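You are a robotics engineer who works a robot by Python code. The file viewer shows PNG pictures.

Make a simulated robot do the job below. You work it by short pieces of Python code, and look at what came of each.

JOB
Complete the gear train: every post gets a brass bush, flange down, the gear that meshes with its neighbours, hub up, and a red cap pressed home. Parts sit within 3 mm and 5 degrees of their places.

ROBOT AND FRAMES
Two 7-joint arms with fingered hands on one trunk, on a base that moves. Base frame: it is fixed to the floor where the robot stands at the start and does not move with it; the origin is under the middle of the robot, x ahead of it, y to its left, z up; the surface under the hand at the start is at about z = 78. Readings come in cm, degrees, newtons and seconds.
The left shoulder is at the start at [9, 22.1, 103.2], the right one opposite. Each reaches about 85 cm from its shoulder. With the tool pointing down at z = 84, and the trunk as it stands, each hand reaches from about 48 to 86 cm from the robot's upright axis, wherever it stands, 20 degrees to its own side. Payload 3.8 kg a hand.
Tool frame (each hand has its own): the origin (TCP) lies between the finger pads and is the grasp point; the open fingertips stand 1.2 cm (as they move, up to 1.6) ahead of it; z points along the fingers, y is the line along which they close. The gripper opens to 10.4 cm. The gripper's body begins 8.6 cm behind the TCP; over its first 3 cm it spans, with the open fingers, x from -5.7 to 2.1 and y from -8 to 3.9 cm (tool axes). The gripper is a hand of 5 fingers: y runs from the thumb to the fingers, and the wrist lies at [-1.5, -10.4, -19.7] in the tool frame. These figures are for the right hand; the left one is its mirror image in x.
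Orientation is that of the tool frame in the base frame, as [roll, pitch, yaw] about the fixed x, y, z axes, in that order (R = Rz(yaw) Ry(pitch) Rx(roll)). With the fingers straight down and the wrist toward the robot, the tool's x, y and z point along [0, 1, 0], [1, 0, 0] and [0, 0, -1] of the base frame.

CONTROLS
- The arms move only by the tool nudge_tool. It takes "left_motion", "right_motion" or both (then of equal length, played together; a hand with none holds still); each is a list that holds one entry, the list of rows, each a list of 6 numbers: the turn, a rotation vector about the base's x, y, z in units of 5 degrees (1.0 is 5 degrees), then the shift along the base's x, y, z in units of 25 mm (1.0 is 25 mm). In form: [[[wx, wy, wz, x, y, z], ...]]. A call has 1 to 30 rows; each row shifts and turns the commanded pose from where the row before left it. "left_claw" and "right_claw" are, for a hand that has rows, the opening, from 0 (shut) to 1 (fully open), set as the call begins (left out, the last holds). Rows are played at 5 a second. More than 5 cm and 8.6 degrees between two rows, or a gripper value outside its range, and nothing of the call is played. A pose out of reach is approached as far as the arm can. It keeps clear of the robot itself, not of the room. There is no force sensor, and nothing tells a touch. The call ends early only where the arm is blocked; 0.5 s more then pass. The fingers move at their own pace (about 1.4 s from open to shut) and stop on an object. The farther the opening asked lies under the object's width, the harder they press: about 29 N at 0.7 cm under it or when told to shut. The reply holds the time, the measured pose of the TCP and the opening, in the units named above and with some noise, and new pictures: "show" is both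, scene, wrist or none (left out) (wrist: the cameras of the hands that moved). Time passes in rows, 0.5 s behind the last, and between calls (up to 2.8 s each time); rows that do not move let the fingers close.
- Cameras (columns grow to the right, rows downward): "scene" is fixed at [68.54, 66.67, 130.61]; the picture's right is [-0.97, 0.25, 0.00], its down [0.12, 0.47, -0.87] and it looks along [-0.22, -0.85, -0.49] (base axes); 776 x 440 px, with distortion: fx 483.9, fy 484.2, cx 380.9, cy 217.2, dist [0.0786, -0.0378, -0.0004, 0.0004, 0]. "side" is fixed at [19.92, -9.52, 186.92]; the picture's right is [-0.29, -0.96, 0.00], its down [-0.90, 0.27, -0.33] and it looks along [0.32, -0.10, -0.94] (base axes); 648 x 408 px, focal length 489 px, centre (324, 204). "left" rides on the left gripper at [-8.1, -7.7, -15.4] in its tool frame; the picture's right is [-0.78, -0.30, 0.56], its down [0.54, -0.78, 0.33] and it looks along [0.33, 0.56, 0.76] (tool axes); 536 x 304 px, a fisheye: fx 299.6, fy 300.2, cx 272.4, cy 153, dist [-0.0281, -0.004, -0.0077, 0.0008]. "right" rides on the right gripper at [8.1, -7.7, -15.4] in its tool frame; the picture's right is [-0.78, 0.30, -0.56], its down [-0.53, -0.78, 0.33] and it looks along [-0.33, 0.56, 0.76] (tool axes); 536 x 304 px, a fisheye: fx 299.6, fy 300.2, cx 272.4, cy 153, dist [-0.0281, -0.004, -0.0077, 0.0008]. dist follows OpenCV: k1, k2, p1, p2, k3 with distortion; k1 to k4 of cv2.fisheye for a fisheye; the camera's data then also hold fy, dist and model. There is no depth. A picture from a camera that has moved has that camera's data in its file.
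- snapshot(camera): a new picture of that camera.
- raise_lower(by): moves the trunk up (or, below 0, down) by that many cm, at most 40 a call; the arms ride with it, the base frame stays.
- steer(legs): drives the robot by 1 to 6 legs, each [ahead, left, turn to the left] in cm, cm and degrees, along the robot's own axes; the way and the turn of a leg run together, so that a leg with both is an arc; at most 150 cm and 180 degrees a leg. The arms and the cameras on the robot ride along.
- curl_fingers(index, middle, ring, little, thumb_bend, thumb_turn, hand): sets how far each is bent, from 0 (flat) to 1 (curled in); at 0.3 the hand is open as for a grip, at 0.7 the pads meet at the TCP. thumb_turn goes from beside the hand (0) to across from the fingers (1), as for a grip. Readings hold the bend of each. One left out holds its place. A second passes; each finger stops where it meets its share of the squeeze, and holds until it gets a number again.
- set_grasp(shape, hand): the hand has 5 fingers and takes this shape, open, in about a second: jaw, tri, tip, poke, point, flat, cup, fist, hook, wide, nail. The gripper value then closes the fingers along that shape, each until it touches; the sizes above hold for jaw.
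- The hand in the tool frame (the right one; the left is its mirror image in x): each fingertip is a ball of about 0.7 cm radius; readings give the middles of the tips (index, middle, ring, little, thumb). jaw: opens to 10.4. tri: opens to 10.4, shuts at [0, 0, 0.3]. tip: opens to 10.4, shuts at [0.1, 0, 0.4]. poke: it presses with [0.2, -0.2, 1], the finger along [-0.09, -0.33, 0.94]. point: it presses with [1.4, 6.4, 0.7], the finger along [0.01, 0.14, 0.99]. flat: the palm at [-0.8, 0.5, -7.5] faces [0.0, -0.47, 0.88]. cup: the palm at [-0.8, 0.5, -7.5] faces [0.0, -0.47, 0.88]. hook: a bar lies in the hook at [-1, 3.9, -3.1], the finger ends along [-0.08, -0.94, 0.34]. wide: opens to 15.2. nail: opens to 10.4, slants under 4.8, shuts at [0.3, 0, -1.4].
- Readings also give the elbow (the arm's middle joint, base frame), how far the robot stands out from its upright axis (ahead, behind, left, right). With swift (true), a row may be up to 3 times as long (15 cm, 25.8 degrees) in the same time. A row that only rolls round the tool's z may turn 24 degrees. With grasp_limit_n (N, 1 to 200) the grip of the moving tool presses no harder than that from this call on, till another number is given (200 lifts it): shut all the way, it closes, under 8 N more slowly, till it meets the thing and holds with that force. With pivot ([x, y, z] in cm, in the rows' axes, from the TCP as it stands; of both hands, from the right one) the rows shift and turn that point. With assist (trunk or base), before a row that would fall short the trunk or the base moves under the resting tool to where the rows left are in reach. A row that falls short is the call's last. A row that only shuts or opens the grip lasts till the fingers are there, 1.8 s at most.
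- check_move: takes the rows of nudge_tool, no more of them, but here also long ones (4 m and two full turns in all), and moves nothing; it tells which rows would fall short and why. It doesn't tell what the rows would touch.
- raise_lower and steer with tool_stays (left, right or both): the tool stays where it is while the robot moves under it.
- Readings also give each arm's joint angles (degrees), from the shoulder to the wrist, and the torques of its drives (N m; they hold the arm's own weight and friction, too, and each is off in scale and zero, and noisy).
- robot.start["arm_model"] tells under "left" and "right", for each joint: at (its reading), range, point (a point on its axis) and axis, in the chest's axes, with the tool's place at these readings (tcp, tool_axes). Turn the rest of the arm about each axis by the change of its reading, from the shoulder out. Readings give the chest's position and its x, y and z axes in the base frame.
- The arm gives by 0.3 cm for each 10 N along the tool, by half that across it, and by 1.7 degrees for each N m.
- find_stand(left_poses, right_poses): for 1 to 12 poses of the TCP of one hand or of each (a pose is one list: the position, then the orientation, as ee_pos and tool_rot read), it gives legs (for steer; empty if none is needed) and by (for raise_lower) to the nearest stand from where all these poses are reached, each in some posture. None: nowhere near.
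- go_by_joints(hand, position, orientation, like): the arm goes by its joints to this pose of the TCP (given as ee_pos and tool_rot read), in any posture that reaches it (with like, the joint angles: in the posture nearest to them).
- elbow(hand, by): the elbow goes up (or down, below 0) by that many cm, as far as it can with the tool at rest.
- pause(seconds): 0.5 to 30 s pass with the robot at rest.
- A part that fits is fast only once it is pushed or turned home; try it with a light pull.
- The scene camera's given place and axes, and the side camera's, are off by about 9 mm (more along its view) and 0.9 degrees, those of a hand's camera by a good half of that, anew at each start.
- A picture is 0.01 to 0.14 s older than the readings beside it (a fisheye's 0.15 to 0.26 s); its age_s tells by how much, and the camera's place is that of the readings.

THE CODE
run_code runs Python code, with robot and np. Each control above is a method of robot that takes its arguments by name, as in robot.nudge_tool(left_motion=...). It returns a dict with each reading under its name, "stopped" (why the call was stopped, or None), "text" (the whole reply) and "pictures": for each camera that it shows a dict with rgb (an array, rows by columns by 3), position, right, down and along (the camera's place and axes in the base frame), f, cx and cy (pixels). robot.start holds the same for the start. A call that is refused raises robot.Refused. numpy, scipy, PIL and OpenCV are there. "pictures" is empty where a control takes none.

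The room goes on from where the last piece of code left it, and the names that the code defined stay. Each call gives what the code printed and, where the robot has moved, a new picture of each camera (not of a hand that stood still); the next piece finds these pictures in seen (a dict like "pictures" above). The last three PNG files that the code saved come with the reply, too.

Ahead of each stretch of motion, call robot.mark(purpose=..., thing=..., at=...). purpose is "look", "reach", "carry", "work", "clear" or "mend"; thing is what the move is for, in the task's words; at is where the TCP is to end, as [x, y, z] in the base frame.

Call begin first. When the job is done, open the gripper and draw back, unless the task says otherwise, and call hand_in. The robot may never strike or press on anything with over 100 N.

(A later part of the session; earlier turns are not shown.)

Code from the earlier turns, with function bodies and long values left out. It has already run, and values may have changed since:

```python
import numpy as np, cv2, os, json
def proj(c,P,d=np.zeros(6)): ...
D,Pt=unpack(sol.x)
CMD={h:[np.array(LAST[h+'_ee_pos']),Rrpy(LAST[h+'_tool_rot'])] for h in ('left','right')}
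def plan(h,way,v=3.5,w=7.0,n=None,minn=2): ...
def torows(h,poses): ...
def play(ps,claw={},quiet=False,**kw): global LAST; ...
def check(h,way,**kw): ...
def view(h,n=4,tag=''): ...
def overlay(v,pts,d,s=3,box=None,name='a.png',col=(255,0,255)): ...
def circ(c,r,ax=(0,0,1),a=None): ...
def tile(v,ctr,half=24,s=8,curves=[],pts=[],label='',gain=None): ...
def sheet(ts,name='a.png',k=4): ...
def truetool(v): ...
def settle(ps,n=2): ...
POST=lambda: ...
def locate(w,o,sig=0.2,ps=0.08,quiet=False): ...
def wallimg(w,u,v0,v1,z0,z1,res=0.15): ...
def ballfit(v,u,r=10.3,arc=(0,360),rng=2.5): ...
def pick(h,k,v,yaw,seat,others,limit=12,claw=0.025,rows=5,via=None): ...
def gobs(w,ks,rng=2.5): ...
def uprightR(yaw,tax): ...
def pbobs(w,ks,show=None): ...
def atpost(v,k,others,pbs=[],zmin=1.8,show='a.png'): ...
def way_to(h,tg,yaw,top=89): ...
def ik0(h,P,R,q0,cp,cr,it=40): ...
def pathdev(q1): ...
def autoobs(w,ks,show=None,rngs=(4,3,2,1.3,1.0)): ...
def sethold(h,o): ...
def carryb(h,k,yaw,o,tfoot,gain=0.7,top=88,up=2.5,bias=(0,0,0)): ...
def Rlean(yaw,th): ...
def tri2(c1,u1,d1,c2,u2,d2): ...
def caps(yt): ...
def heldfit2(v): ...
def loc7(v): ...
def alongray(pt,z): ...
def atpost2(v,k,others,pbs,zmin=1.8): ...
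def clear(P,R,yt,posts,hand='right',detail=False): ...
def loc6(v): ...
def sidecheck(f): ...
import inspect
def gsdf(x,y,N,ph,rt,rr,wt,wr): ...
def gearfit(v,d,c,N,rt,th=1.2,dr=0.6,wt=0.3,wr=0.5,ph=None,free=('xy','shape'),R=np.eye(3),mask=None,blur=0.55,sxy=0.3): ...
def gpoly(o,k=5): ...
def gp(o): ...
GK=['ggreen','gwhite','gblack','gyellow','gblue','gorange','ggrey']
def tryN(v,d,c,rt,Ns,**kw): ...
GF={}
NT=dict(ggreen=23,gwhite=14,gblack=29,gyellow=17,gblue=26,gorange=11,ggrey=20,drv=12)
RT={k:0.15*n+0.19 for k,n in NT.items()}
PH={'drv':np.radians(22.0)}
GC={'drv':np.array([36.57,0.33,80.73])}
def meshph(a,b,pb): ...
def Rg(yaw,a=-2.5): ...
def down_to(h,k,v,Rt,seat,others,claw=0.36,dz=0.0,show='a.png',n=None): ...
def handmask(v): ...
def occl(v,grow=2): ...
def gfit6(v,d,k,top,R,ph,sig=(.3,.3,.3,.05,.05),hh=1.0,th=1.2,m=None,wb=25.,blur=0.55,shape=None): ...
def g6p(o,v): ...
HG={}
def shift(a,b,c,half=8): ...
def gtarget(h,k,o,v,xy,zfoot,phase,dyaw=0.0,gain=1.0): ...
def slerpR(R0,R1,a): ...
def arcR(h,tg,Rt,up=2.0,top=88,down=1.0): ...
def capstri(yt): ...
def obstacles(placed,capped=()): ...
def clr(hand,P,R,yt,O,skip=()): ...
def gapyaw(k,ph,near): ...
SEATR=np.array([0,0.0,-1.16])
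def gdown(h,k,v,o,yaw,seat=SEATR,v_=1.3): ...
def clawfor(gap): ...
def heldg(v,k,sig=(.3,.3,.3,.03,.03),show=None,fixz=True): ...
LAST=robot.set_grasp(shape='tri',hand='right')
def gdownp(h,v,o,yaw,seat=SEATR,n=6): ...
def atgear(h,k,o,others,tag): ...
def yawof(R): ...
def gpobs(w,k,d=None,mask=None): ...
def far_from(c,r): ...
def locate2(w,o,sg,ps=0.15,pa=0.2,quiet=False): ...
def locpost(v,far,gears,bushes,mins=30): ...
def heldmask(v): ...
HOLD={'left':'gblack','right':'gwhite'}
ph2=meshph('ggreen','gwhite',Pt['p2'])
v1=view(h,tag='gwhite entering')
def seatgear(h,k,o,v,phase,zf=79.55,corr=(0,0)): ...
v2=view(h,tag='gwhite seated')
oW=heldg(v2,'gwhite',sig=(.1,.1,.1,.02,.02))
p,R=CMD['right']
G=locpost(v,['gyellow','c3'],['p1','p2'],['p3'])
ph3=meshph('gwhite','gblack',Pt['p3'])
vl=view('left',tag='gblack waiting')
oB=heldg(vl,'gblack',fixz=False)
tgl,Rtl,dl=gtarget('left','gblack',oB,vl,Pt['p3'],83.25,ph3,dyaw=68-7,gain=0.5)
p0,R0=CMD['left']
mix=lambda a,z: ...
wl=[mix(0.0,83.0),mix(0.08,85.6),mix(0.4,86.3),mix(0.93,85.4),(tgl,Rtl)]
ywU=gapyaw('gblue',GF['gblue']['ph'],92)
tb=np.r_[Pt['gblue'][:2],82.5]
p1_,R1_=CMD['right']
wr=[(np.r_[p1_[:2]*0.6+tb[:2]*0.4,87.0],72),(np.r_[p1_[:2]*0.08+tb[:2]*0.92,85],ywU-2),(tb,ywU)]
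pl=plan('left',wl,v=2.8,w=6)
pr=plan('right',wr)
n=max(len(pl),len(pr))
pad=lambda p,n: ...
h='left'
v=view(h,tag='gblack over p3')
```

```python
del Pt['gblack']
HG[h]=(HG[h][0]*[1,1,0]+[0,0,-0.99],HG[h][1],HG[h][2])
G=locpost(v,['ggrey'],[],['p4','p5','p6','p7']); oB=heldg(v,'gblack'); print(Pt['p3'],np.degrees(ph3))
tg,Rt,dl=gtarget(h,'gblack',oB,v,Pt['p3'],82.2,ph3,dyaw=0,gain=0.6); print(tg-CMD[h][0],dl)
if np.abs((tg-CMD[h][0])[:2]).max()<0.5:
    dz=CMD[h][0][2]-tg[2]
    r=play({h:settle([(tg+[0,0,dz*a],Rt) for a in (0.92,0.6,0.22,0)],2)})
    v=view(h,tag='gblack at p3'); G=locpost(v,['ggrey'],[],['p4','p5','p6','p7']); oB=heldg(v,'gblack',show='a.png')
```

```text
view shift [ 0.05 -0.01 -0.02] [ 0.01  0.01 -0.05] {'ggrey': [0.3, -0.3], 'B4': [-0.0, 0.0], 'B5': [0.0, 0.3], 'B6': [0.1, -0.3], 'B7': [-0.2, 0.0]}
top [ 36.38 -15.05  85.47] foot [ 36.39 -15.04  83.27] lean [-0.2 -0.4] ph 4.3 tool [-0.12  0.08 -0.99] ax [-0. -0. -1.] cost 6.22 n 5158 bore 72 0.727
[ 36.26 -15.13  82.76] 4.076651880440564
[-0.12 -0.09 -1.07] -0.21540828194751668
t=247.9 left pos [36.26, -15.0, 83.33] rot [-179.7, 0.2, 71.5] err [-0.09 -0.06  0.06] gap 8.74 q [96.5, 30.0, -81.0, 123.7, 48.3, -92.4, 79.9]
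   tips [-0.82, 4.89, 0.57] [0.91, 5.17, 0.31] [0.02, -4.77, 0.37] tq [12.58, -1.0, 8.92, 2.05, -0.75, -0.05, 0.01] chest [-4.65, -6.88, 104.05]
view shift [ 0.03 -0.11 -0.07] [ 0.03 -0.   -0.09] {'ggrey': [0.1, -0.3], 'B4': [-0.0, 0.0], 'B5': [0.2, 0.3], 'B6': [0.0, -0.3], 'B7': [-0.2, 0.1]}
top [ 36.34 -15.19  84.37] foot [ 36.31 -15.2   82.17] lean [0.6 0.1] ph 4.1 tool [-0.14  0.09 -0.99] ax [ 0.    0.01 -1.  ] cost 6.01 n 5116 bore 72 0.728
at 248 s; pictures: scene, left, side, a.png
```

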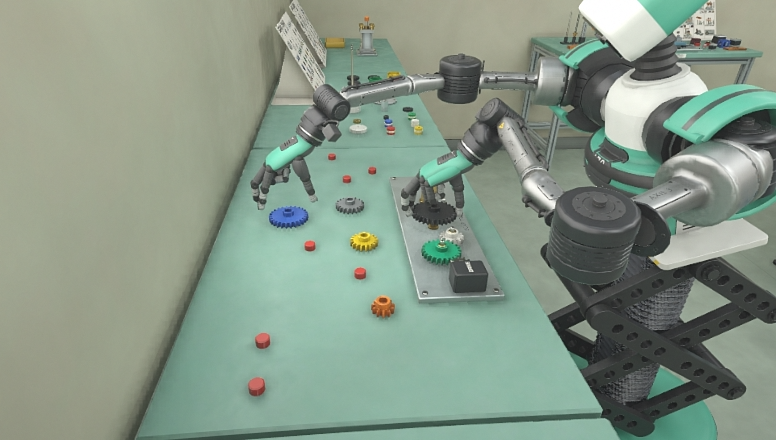

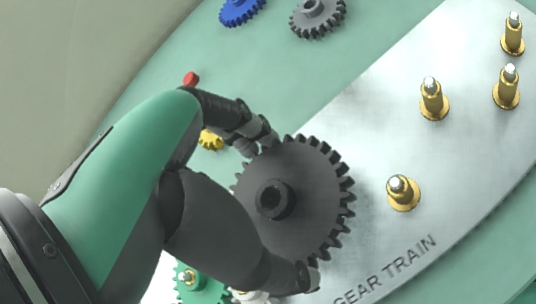

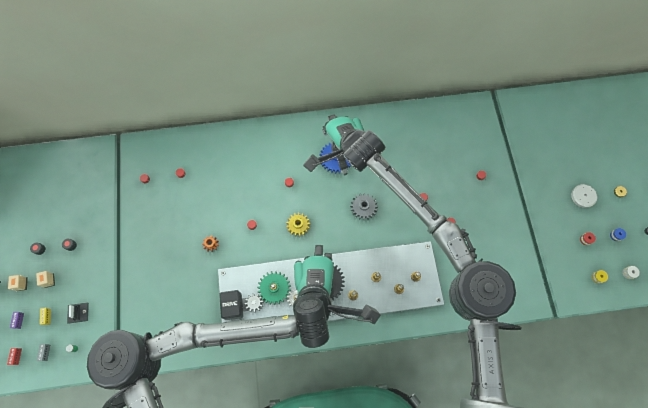

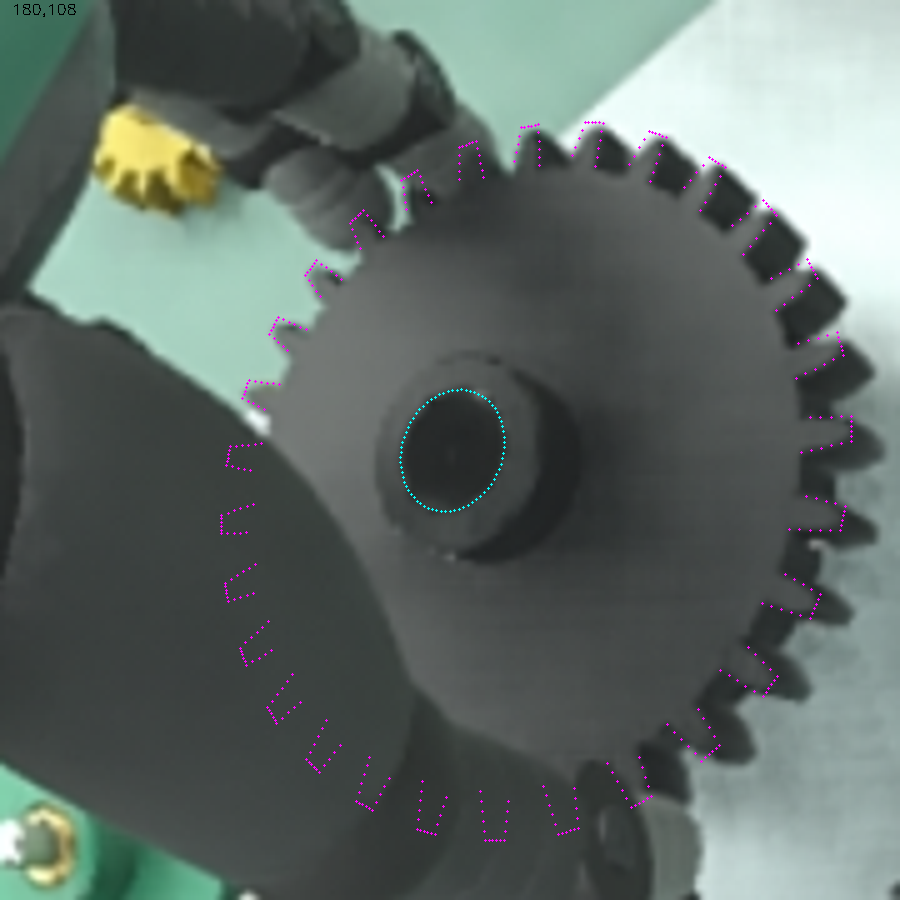

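```python
def enter(h,k,post,o,v,phase,loc):
    tq0=np.array(LAST[h+'_joint torques']); t0=o['tool'][0].copy()
    tg,Rt,dl=gtarget(h,k,o,v,Pt[post],81.3,phase,dyaw=0,gain=0.5); dz=CMD[h][0][2]-tg[2]; print('shift',(tg-CMD[h][0]).round(2),round(dl,1))
    r=play({h:settle([(tg+[0,0,dz*a],Rt) for a in (0.88,0.66,0.44,0.22,0)],1)})
    v1=view(h,tag=k+' entering'); G=locpost(v1,*loc); o1=heldg(v1,k,sig=(.15,.15,.1,.03,.03))
    dtq=np.array(LAST[h+'_joint torques'])-tq0; mv=np.linalg.norm(o1['tool'][0]-t0); print('dtq',dtq.round(1),'moved',round(mv,2))
    ok=abs(dtq[0])<1.5 and abs(dtq[2])<1.3 and mv<0.1 and not r['stopped'] and np.abs(o1['R'][:2,2]).max()<0.04
    return v1,o1,ok
loc=(['ggrey'],[],['p4','p5','p6','p7'])
v1,oB,ok=enter(h,'gblack','p3',oB,v,ph3,loc); print(ok)
ts=[tile(v1,[275,200],half=90,s=5,curves=[oB['curve'],proj(v1,circ(Pt['p3'],0.3),v1['d'])])]
if ok:
    r=seatgear(h,'gblack',oB,v1,ph3,zf=79.62)
    v2=view(h,tag='gblack seated'); G=locpost(v2,*loc); oB=heldg(v2,'gblack',sig=(.1,.1,.1,.02,.02))
    ts.append(tile(v2,[275,200],half=90,s=5,curves=[oB['curve']]))
sheet(ts,'a.png')
```

```text
shift [-0.06  0.07 -0.87] -0.1
t=249.5 left pos [36.27, -14.93, 82.44] rot [-179.8, 0.2, 71.5] err [-0.03 -0.06  0.04] gap 8.74 q [95.5, 30.4, -81.8, 124.0, 47.0, -91.8, 80.2]
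   tips [-0.84, 4.83, 0.52] [0.94, 5.22, 0.36] [0.02, -4.77, 0.37] tq [12.86, -1.9, 8.29, 2.44, -0.62, -0.27, -0.03] chest [-4.64, -6.9, 104.05]
view shift [-0.05 -0.03 -0.01] [-0.09  0.07 -0.07] {'B4': [-0.1, -0.0], 'B5': [0.2, 0.2], 'B6': [0.0, -0.2], 'B7': [-0.1, 0.0]}
top [ 36.28 -15.06  83.48] foot [ 36.24 -15.06  81.28] lean [ 0.9 -0.1] ph 4.3 tool [-0.14  0.1  -0.99] ax [ 0.    0.01 -1.  ] cost 6.06 n 5175 bore 62 0.726
dtq [ 0.3 -0.9 -0.6  0.4  0.1 -0.2 -0. ] moved 0.01
True
turn -0.25401185574714547 down 1.6643532697961234
t=251.2 left pos [36.19, -14.86, 80.77] rot [-179.6, -0.3, 71.2] err [-0.11  0.01  0.03] gap 8.68 q [95.2, 30.5, -84.2, 123.8, 45.3, -90.2, 80.7]
   tips [-0.9, 4.97, 0.4] [0.94, 5.22, 0.36] [0.02, -4.77, 0.37] tq [12.1, -0.88, 7.91, 2.48, -0.49, -0.2, -0.06] chest [-4.62, -6.89, 104.01]
view shift [0.05 0.07 0.02] [-0.08  0.02 -0.04] {'B4': [-0.1, -0.0], 'B5': [0.2, 0.2], 'B6': [0.1, -0.1], 'B7': [-0.2, -0.0]}
top [ 36.28 -15.07  82.03] foot [ 36.27 -15.04  79.83] lean [ 0.2 -0.8] ph 3.5 tool [-0.12  0.16 -0.99] ax [-0.01  0.   -1.  ] cost 6.12 n 5180 bore 44 0.675
at 251 s; pictures: scene, left, side, a.png
```

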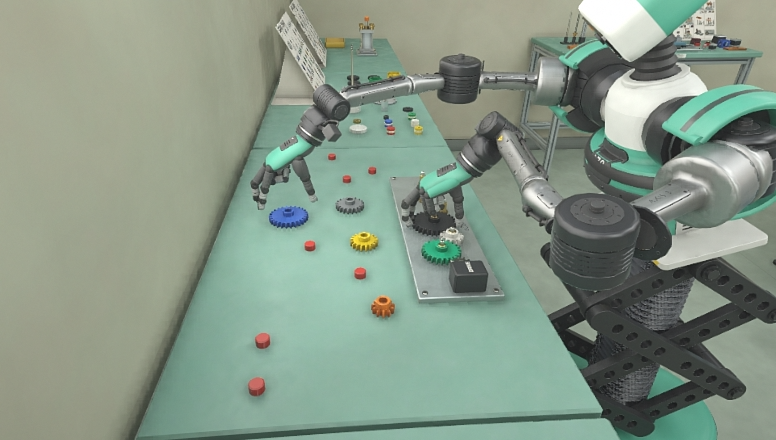

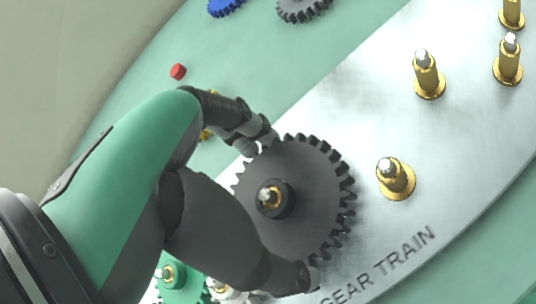

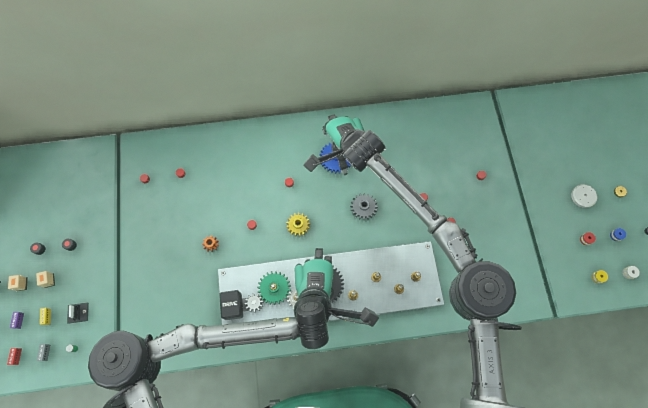

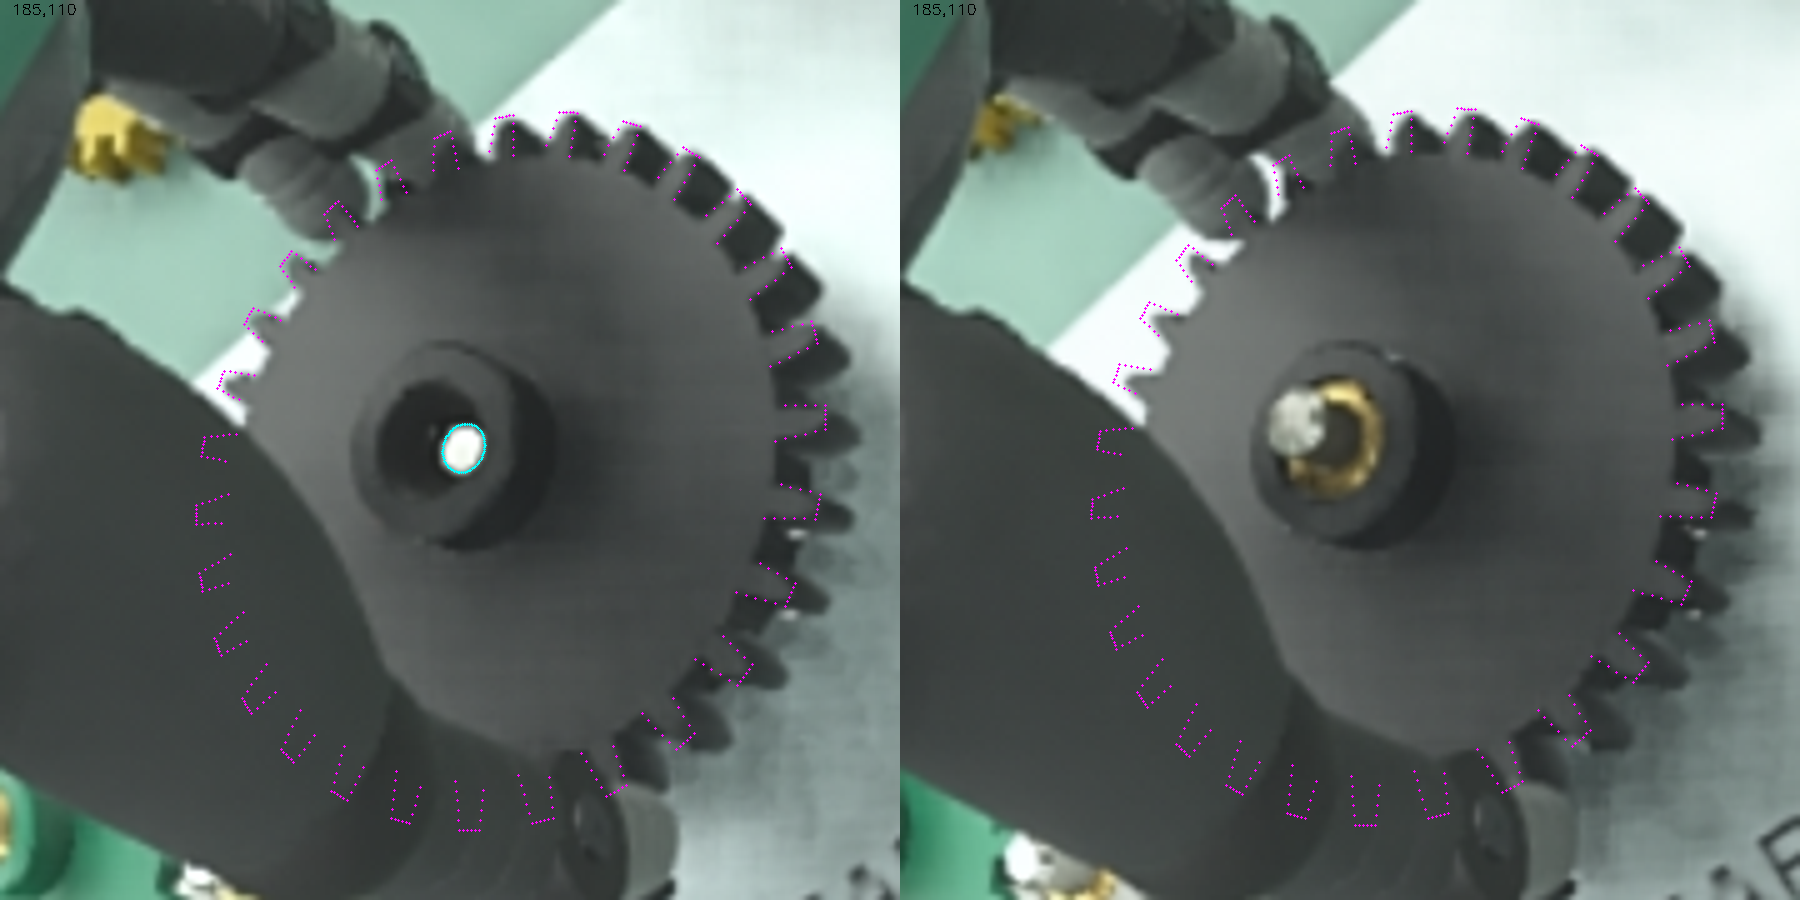

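```python
robot.mark(purpose='clear',thing='black gear',at=[36.3,-15.0,85.0])
p,R=CMD['left']
r=play({'left':[(p+[0,0,z],R) for z in (0,0.05,0.5,1.6,3.0,4.2)]},{'left':1.0},quiet=True)
HOLD['left']=None; GC['gblack']=np.r_[Pt['p3'][:2],80.8]
v=view('left',tag='above p3'); G=locpost(v,['ggrey'],['p3'],['p4','p5','p6']); PH['gblack']=G['p3']['ph']
ph4=meshph('gblack','gyellow',Pt['p4']); print(np.degrees(ph4))
t0=tile(v,G['p3']['curve'].mean(0),half=100,s=4,curves=[G['p3']['curve']])
cands=[gapyaw('gyellow',GF['gyellow']['ph'],y) for y in (40,60,80)]
for y in cands:
    dl=np.degrees(ph4-GF['gyellow']['ph']); s=360/17; print(round(y,1),[round(y+dl+s*j,1) for j in range(-3,3)])
ywY=cands[1]; ty=np.r_[Pt['gyellow'][:2],82.5]; p1_,R1_=CMD['left']
wl=[(np.r_[p1_[:2]*0.45+ty[:2]*0.55,85.6],(71+ywY)/2),(ty+[-0.8,0,1.5],ywY),(ty,ywY)]
txt=check('left',wl+[(ty-[0,0,3.4],ywY)]); print(txt[:300])
if txt.startswith('every'):
    robot.mark(purpose='reach',thing='yellow gear',at=[51.2,-13.7,79.2])
    r=play({'left':settle(plan('left',wl))},{'left':clawfor(6.5)})
    vl=view('left',tag='over gyellow'); locate(vl,autoobs(vl,['gyellow','ggrey'])); oY=gfit6(vl,vl['d'],'gyellow',Pt['gyellow'],np.eye(3),GF['gyellow']['ph'],sig=(.3,.3,1e-3,1e-4,1e-4),m=occl(vl)); g6p(oY,vl)
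    vr=view('right',tag='over gblue'); locate(vr,autoobs(vr,['gblue','c4'])); oU=gfit6(vr,vr['d'],'gblue',Pt['gblue'],np.eye(3),GF['gblue']['ph'],sig=(.3,.3,1e-3,1e-4,1e-4),m=occl(vr)); g6p(oU,vr)
    sheet([t0]+[tile(x_,o['bore'].mean(0),half=100,s=4,curves=[o['curve'],o['bore']]) for x_,o in ((vl,oY),(vr,oU))],'a.png')
```

```text
view shift [-0.04 -0.04 -0.09] [ 0.04  0.03 -0.08] {'ggrey': [-0.0, -0.2], 'G3': [0.1, -0.5], 'B4': [0.1, 0.2], 'B5': [0.0, 0.3], 'B6': [-0.1, -0.2]}
p3 N 29 c [ 36.25 -15.09  80.8 ] ph 4.3 rt 4.54 rr 3.95 wt 0.27 wr 0.40 cost 6.79 n 6270
7.713055799920628
50.2 [np.float64(-8.2), np.float64(13.0), np.float64(34.2), np.float64(55.4), np.float64(76.5), np.float64(97.7)]
50.2 [np.float64(-8.2), np.float64(13.0), np.float64(34.2), np.float64(55.4), np.float64(76.5), np.float64(97.7)]
71.4 [np.float64(13.0), np.float64(34.2), np.float64(55.4), np.float64(76.5), np.float64(97.7), np.float64(118.9)]
every row is in reach
left fingertips at the last pose, as now bent (base frame): [[55.1, -18.2, 78.8], [56.2, -16.8, 78.7], [52.2, -11.3, 84.7], [52.9, -10.4, 85.3], [46.5, -9.9, 79.0]]
t=262.2 left pos [51.23, -13.83, 82.48] rot [180.0, 0.3, 50.2] err [-0.02 -0.12 -0.02] gap 6.34 q [95.5, 33.0, -77.3, 95.2, 62.1, -65.3, 33.0]
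   tips [-0.92, 3.89, 0.42] [0.87, 3.93, 0.37] [0.02, -4.08, 0.3] tq [15.17, -1.29, 9.22, 2.41, -0.37, 0.56, 0.01] chest [-4.6, -6.98, 103.99]
view shift [-0.09 -0.06 -0.07] [0.   0.07 0.05] {'gyellow': [-0.0, -0.0], 'ggrey': [0.0, 0.0]}
top [ 51.24 -13.7   80.31] foot [ 51.24 -13.7   78.11] lean [-0.  0.] ph 1.8 tool [ 0.16 -0.02  2.45] ax [-0.01  0.   -1.  ] cost 6.08 n 3539 bore 72 0.724
view shift [0.04 0.02 0.04] [ 0.1   0.   -0.13] {'gblue': [0.1, -0.1], 'c4': [-0.1, 0.1]}
top [ 64.85 -27.2   80.31] foot [ 64.85 -27.2   78.11] lean [-0. -0.] ph 8.3 tool [-0.07 -0.04  2.37] ax [-0. -0. -1.] cost 6.10 n 5015 bore 72 0.713
at 262 s; pictures: scene, left, side
```

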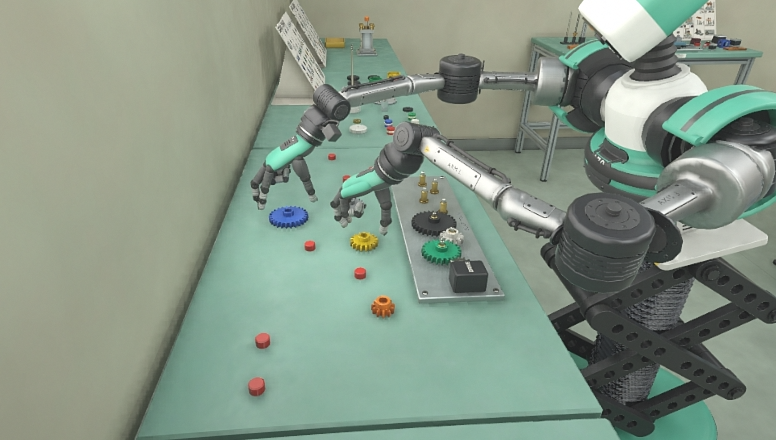

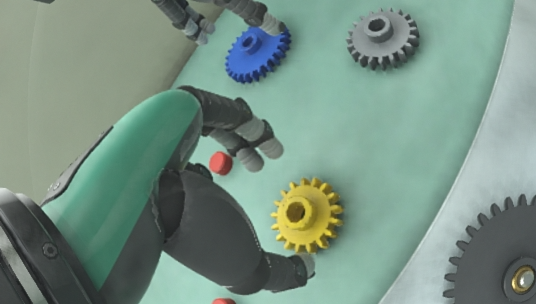

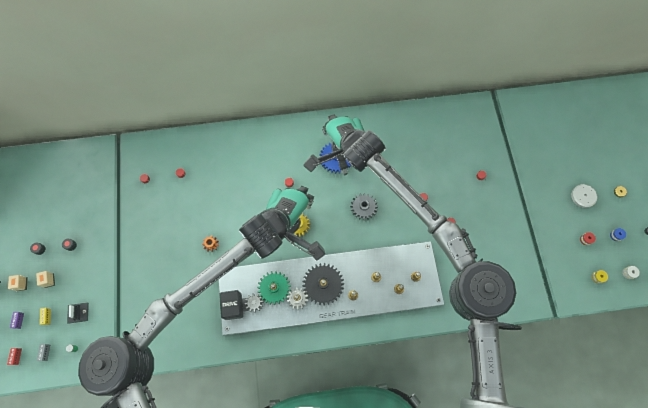

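```python
tb=CMD['right'][0]
for y in (75,90,105,115):
    print(y,check('right',[(tb-[0,0,3.4],91),(tb+[0,0,2],91),(np.array([48,-30,86]),(91+y)/2),(Pt['p5']+[0,0,2],y),(Pt['p5']-[0,0,2.1],y)],v=5,w=12)[:260])
for y in (90,105,120):
    print(y,check('right',[(np.array([51,-29.6,83]),100),(np.array([51,-29.6,79.2]),100),(np.array([51,-29.6,85]),100),(Pt['p7']+[0,0,2],y),(Pt['p7']-[0,0,2.1],y)],v=5,w=12)[:260])
```

```text
75 every row is in reach
right fingertips at the last pose, as now bent (base frame): [[39.8, -27.2, 80.3], [39.3, -29.0, 80.3], [33.1, -29.0, 86.3], [32.7, -30.0, 86.9], [29.1, -25.3, 80.4]]
90 every row is in reach
right fingertips at the last pose, as now bent (base frame): [[39.8, -25.8, 80.3], [39.7, -27.6, 80.3], [33.7, -29.2, 86.3], [33.6, -30.3, 86.9], [28.9, -26.7, 80.4]]
105 every row is in reach
right fingertips at the last pose, as now bent (base frame): [[39.4, -24.5, 80.3], [39.7, -26.2, 80.3], [34.4, -29.3, 86.3], [34.6, -30.4, 86.9], [29.1, -28.1, 80.4]]
115 every row is in reach
right fingertips at the last pose, as now bent (base frame): [[38.9, -23.6, 80.3], [39.6, -25.3, 80.3], [34.8, -29.3, 86.3], [35.2, -30.3, 86.9], [29.4, -29.0, 80.4]]
90 every row is in reach
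right fingertips at the last pose, as now bent (base frame): [[37.4, -34.3, 80.2], [37.3, -36.1, 80.2], [31.3, -37.7, 86.3], [31.2, -38.8, 86.9], [26.5, -35.2, 80.4]]
105 every row is in reach
right fingertips at the last pose, as now bent (base frame): [[37.0, -32.9, 80.2], [37.3, -34.7, 80.2], [32.0, -37.8, 86.3], [32.2, -38.8, 86.9], [26.7, -36.6, 80.4]]
120 every row is in reach
right fingertips at the last pose, as now bent (base frame): [[36.2, -31.7, 80.2], [37.0, -33.3, 80.2], [32.6, -37.7, 86.3], [33.1, -38.7, 86.9], [27.2, -37.9, 80.4]]
at 262 s; pictures: scene, side
```

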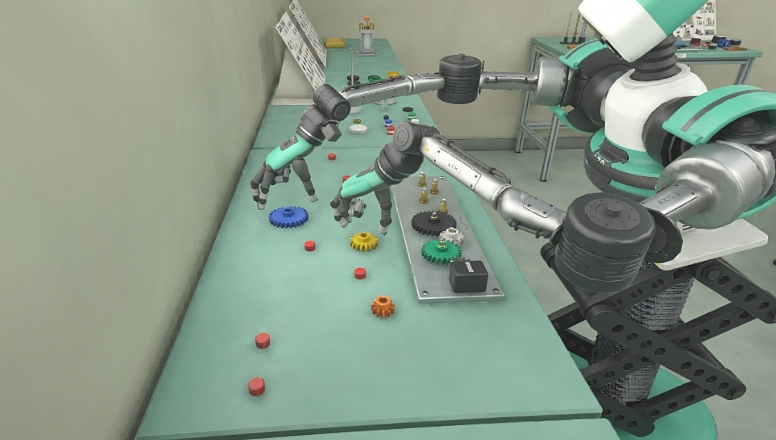

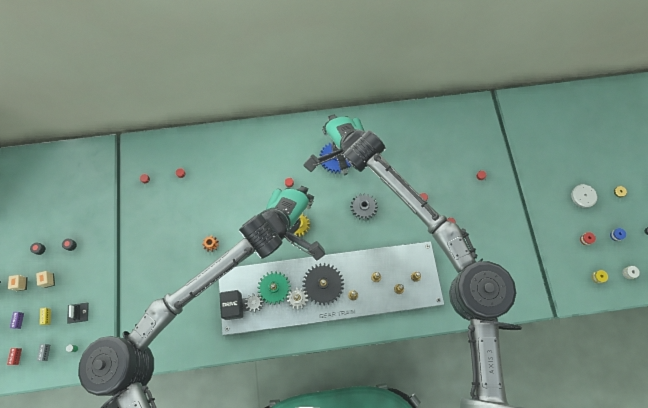

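```python
def pickgears(jobs):
    """jobs: hand -> (gear, view, fit, yaw near, landmarks)"""
    ps={}; O={}
    for hh,(k,v,o,yn,lm) in jobs.items():
        Pt[k]=o['top'].copy(); ps[hh]=settle(gdownp(hh,v,o,gapyaw(k,o['phw'],yn),n=5),1)
    r=play(ps); ps={}
    for hh,(k,v,o,yn,lm) in jobs.items():
        w,O[hh]=atgear(hh,k,o,lm,'at'); e=O[hh]['tool'][0]-SEATR
        if np.abs(e[:2]).max()>0.3 or abs(e[2])>0.35 or r['stopped']: raise Exception('seat off')
        P,R=truetool(w); c=R@[e[0]*0.7,e[1]*0.7,0]; ps[hh]=[(CMD[hh][0]+[c[0],c[1],-0.05],CMD[hh][1])]*4
    r=play(ps,{hh:clawfor(2*RT[j[0]]-(1.4 if NT[j[0]]>18 else 1.6)) for hh,j in jobs.items()},grasp_limit_n=12); U={}
    for hh,(k,v,o,yn,lm) in jobs.items():
        U[hh],O[hh]=atgear(hh,k,O[hh],lm,'held'); HG[hh]=(*O[hh]['tool'],O[hh]['ph']); HOLD[hh]=k
        if r[hh+'_finger_gap']<2*RT[k]-1.15: raise Exception('gap too small')
    return U,O
def liftgears(jobs,U):
    r=play({hh:settle([(CMD[hh][0]+[0,0,z],CMD[hh][1]) for z in (0.3,0.9,1.5,1.8)],2) for hh in jobs}); V={}; O={}; ts=[]
    for hh,(k,v,o,yn,lm) in jobs.items():
        V[hh]=view(hh,tag=k+' lifted'); locate(V[hh],autoobs(V[hh],lm)); O[hh]=heldg(V[hh],k)
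        print('shift px',shift(U[hh],V[hh],np.round(O[hh]['bore'].mean(0)).astype(int),14))
        ts.append(tile(V[hh],O[hh]['bore'].mean(0),half=100,s=4,curves=[O[hh]['curve'],O[hh]['bore']]))
    sheet(ts,'lift.png'); return V,O
jobs={'left':('gyellow',vl,oY,50,['ggrey']),'right':('gblue',vr,oU,91,['c4'])}
U,O=pickgears(jobs)
robot.mark(purpose='carry',thing='yellow gear and blue gear',at=[32.0,-20.6,80.7])
V,O=liftgears(jobs,U)
```

```text
t=263.7 left pos [51.21, -13.68, 79.16] rot [179.7, -0.2, 49.7] err [-0.12 -0.09  0.27] gap 6.32 q [92.2, 33.3, -78.6, 95.0, 58.9, -62.2, 32.9]
   tips [-0.92, 3.89, 0.42] [0.87, 3.93, 0.37] [0.02, -4.08, 0.3] tq [13.46, -0.62, 7.0, 2.5, -0.04, 0.04, -0.01] chest [-4.75, -6.88, 104.06]
t=263.7 right pos [64.87, -27.38, 79.16] rot [179.8, 0.2, 91.2] err [ 0.07 -0.1   0.19] gap 9.51 q [104.1, 16.5, -93.5, 48.7, 74.1, -51.4, 28.5]
   tips [0.9, 5.44, 0.4] [-0.95, 5.3, 0.38] [-0.05, -5.47, 0.29] tq [20.62, 0.71, 6.3, -1.57, -0.2, 0.57, 0.04] chest [-4.75, -6.88, 104.06]
top [ 51.21 -13.65  80.31] foot [ 51.21 -13.65  78.11] lean [0. 0.] ph 1.7 tool [-0.02  0.1  -1.06] ax [ 0.    0.01 -1.  ] cost 6.44 n 4233 bore 72 0.741
view shift [ 0.05 -0.01  0.01] [0.02 0.02 0.02] {'c4': [0.0, -0.0]}
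top [ 64.81 -27.19  80.31] foot [ 64.81 -27.19  78.11] lean [ 0. -0.] ph 8.3 tool [ 0.07 -0.03 -1.06] ax [ 0.    0.01 -1.  ] cost 6.16 n 5221 bore 72 0.714
t=265.6 left pos [51.4, -13.68, 79.13] rot [179.8, -0.1, 49.7] err [ 0.02 -0.04  0.29] gap 4.68 q [92.3, 32.9, -78.6, 94.5, 59.0, -62.2, 32.8]
   tips [-0.77, 3.12, 0.45] [0.91, 3.2, 0.38] [0.04, -3.13, 0.33] tq [12.5, -0.43, 6.35, 2.05, -0.14, -0.22, -0.09] chest [-4.76, -6.88, 104.05]
t=265.6 right pos [64.84, -27.35, 79.14] rot [179.9, 0.1, 91.2] err [ 0.06 -0.12  0.22] gap 7.89 q [104.1, 16.4, -93.4, 48.6, 74.1, -51.5, 28.5]
   tips [0.85, 4.74, 0.36] [-0.83, 4.66, 0.39] [-0.02, -4.32, 0.35] tq [19.17, -0.09, 6.07, -1.58, -0.1, 0.27, -0.07] chest [-4.76, -6.88, 104.05]
top [ 51.23 -13.78  80.31] foot [ 51.23 -13.78  78.11] lean [ 0. -0.] ph 0.3 tool [-0.06 -0.01 -0.98] ax [ 0.    0.01 -1.  ] cost 6.34 n 2980 bore 72 0.725
view shift [ 0.04 -0.01  0.01] [0.01 0.02 0.01] {'c4': [0.0, -0.0]}
top [ 64.92 -27.18  80.31] foot [ 64.92 -27.18  78.11] lean [ 0. -0.] ph 9.0 tool [ 0.05  0.12 -1.09] ax [ 0.  0. -1.] cost 5.75 n 3974 bore 72 0.720
t=267.0 left pos [51.35, -13.52, 80.68] rot [-179.8, -0.2, 49.8] err [-0.03  0.12  0.04] gap 4.69 q [94.4, 33.3, -78.8, 95.0, 61.0, -63.4, 32.8]
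   tips [-0.77, 3.12, 0.45] [0.91, 3.2, 0.38] [0.04, -3.13, 0.33] tq [15.53, -0.96, 9.35, 2.22, -0.3, 0.58, 0.0] chest [-4.51, -6.77, 104.17]
t=267.0 right pos [65.04, -27.29, 80.68] rot [-179.9, -0.1, 91.1] err [ 0.26 -0.06 -0.04] gap 7.84 q [105.4, 16.3, -92.4, 48.4, 74.7, -53.4, 27.6]
   tips [0.85, 4.74, 0.36] [-0.9, 4.56, 0.36] [-0.02, -4.32, 0.35] tq [22.97, -0.16, 7.7, -1.59, -0.26, 0.82, -0.01] chest [-4.51, -6.77, 104.17]
view shift [0.08 0.   0.07] [ 0.03 -0.05 -0.04] {'ggrey': [-0.0, -0.0]}
top [ 51.25 -13.77  81.74] foot [ 51.21 -13.77  79.54] lean [0.8 0. ] ph 0.1 tool [-0.05 -0.01 -0.98] ax [ 0.01  0.01 -1.  ] cost 5.96 n 3097 bore 72 0.731
shift px [0.01 0.13]
view shift [ 0.03 -0.04 -0.  ] [0.   0.03 0.  ] {'c4': [0.0, -0.0]}
top [ 65.04 -27.16  82.03] foot [ 65.01 -27.12  79.83] lean [ 0.9 -0.9] ph 8.9 tool [ 0.03  0.1  -1.09] ax [-0.01  0.01 -1.  ] cost 5.56 n 3979 bore 72 0.705
shift px [0.54 0.41]
at 267 s; pictures: scene, right, left, side, lift.png
```

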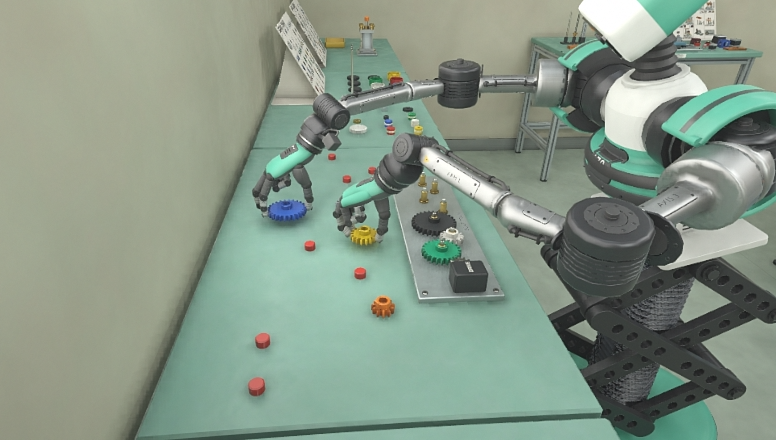

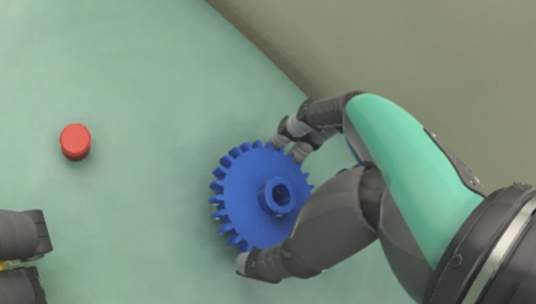

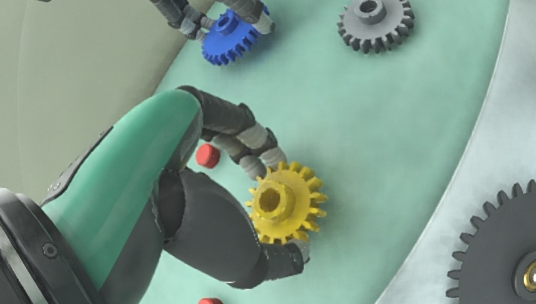

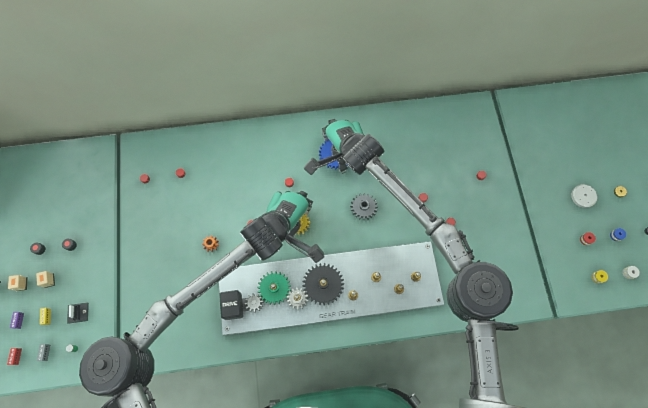

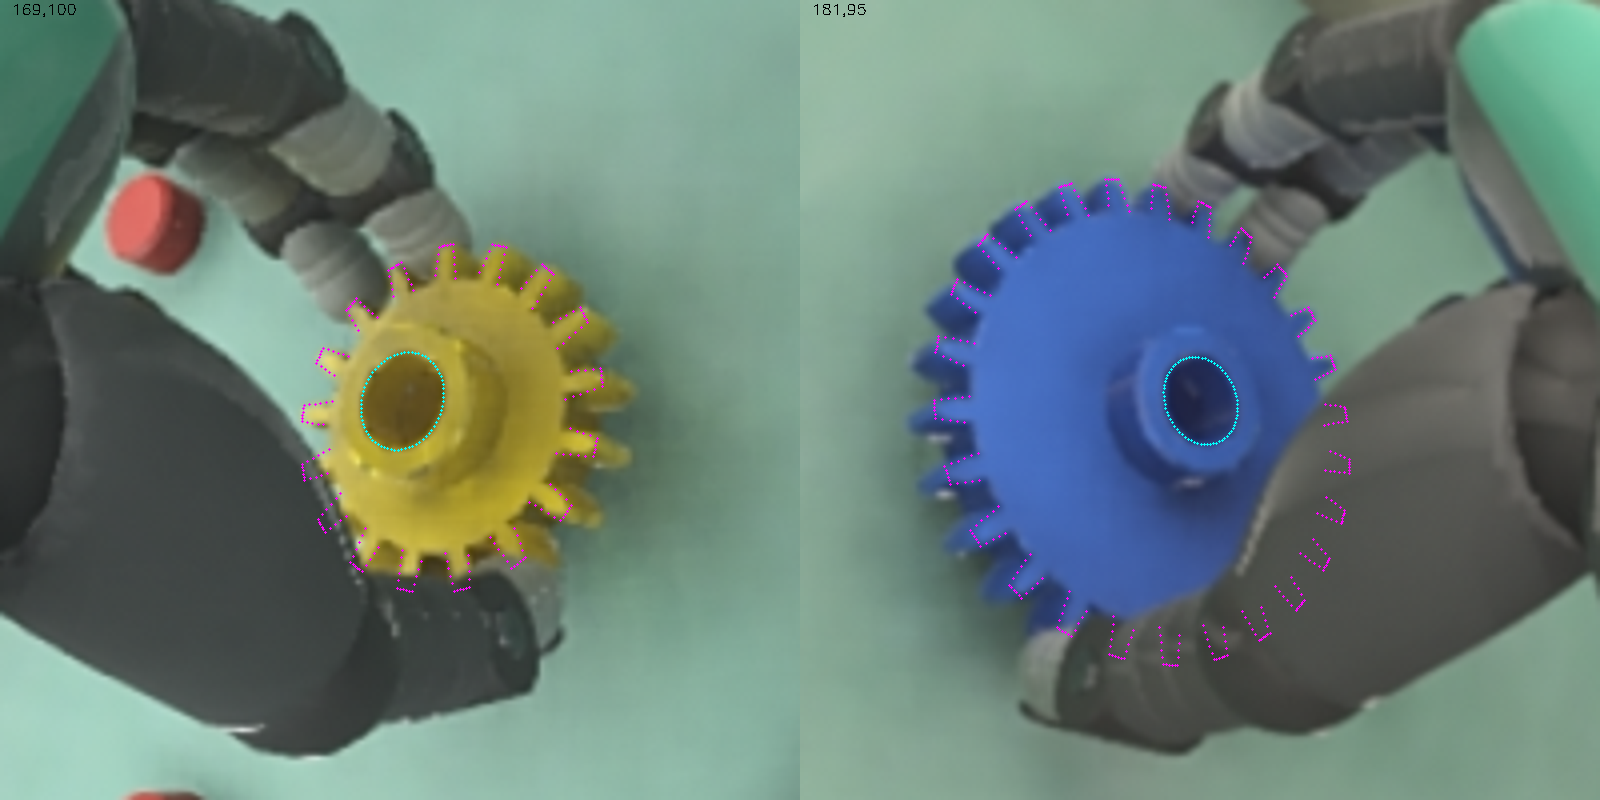

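```python
del Pt['gyellow'], Pt['gblue']
h='left'; oY=O['left']; oU=O['right']; vl=V['left']; vr=V['right']
tg,Rt,dl=gtarget(h,'gyellow',oY,vl,Pt['p4'],83.2,ph4,dyaw=7,gain=0.5); print(tg,dl,yawof(Rt))
p0,R0=CMD[h]; mix=lambda a,z:(np.r_[p0[:2]*(1-a)+tg[:2]*a,z],slerpR(R0,Rt,a))
way=[mix(0.02,82.3),mix(0.25,85.0),mix(0.6,85.6),mix(0.93,85.2),(tg,Rt)]
txt=check(h,way+[(tg-[0,0,3.7],Rt)],v=3.0); print(txt[:200])
def tobush(h,k,post,o,v,phase):
    tg,Rt,dl=gtarget(h,k,o,v,Pt[post],82.2,phase,dyaw=0,gain=0.6); print('shift',(tg-CMD[h][0]).round(2),round(dl,1))
    if np.abs((tg-CMD[h][0])[:2]).max()>0.6 or abs(dl)>7: raise Exception('far off')
    dz=CMD[h][0][2]-tg[2]
    return play({h:settle([(tg+[0,0,dz*a],Rt) for a in (0.92,0.6,0.22,0)],2)})
if txt.startswith('every'):
    r=play({h:settle(plan(h,way,v=3.0,w=6))})
    loc=(['ggrey'],[],['p5','p6','p7'])
    v=view(h,tag='gyellow over p4'); G=locpost(v,*loc); oY=heldg(v,'gyellow'); print(Pt['p4'])
    overlay(v,{k:Pt[k] for k in Pt if k[0] in 'pcs' or k in GK},v['d'],s=3,name='b.png')
    r=tobush(h,'gyellow','p4',oY,v,ph4)
    v=view(h,tag='gyellow at p4'); G=locpost(v,*loc); oY=heldg(v,'gyellow',show='y1.png')
```

```text
[ 32.18 -20.51  84.3 ] 7.655868764251292 57.16084152083967
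every row is in reach
left fingertips at the last pose, as now bent (base frame): [[34.2, -22.9, 80.2], [35.2, -21.5, 80.3], [32.9, -18.2, 87.3], [33.5, -17.1, 87.8], [29.4, -18.8, 80.3]]
t=269.5 left pos [32.23, -20.5, 84.32] rot [179.8, -0.4, 57.0] err [0.05 0.01 0.02] gap 4.61 q [98.5, 21.8, -81.6, 122.1, 50.3, -88.5, 73.1]
   tips [-1.0, 3.07, 0.39] [0.91, 3.2, 0.38] [0.15, -3.1, 0.29] tq [12.48, -1.53, 8.87, 1.64, -0.58, 0.21, -0.08] chest [-4.5, -6.77, 104.13]
view shift [ 0.05  0.06 -0.11] [-0.06 -0.08 -0.11] {'ggrey': [-0.0, -0.3], 'B5': [0.1, 0.2], 'B6': [0.0, -0.2], 'B7': [-0.3, 0.1]}
top [ 32.07 -20.65  85.39] foot [ 32.05 -20.66  83.19] lean [0.6 0.2] ph 5.1 tool [-0.08  0.01 -0.98] ax [ 0.02  0.01 -1.  ] cost 6.84 n 3114 bore 72 0.721
[ 32.03 -20.64  82.76]
shift [-0.03  0.02 -0.99] 2.6
t=270.8 left pos [32.2, -20.54, 83.28] rot [180.0, -1.0, 59.4] err [ 0.05 -0.05 -0.03] gap 4.63 q [97.8, 20.9, -82.8, 121.7, 48.6, -90.1, 75.7]
   tips [-0.86, 3.1, 0.39] [1.0, 3.25, 0.38] [-0.09, -3.15, 0.27] tq [12.17, -1.04, 8.56, 2.16, -0.69, 0.08, -0.02] chest [-4.5, -6.77, 104.13]
view shift [ 0.03  0.02 -0.06] [ 0.02 -0.08 -0.04] {'ggrey': [-0.0, -0.6], 'B5': [0.1, 0.2], 'B6': [0.0, -0.2], 'B7': [-0.2, 0.1]}
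top [ 32.08 -20.66  84.39] foot [ 32.05 -20.66  82.19] lean [0.8 0. ] ph 9.4 tool [-0.08  0.01 -0.98] ax [ 0.02  0.02 -1.  ] cost 6.74 n 3006 bore 72 0.719
at 271 s; pictures: scene, left, side, b.png, y1.png
```

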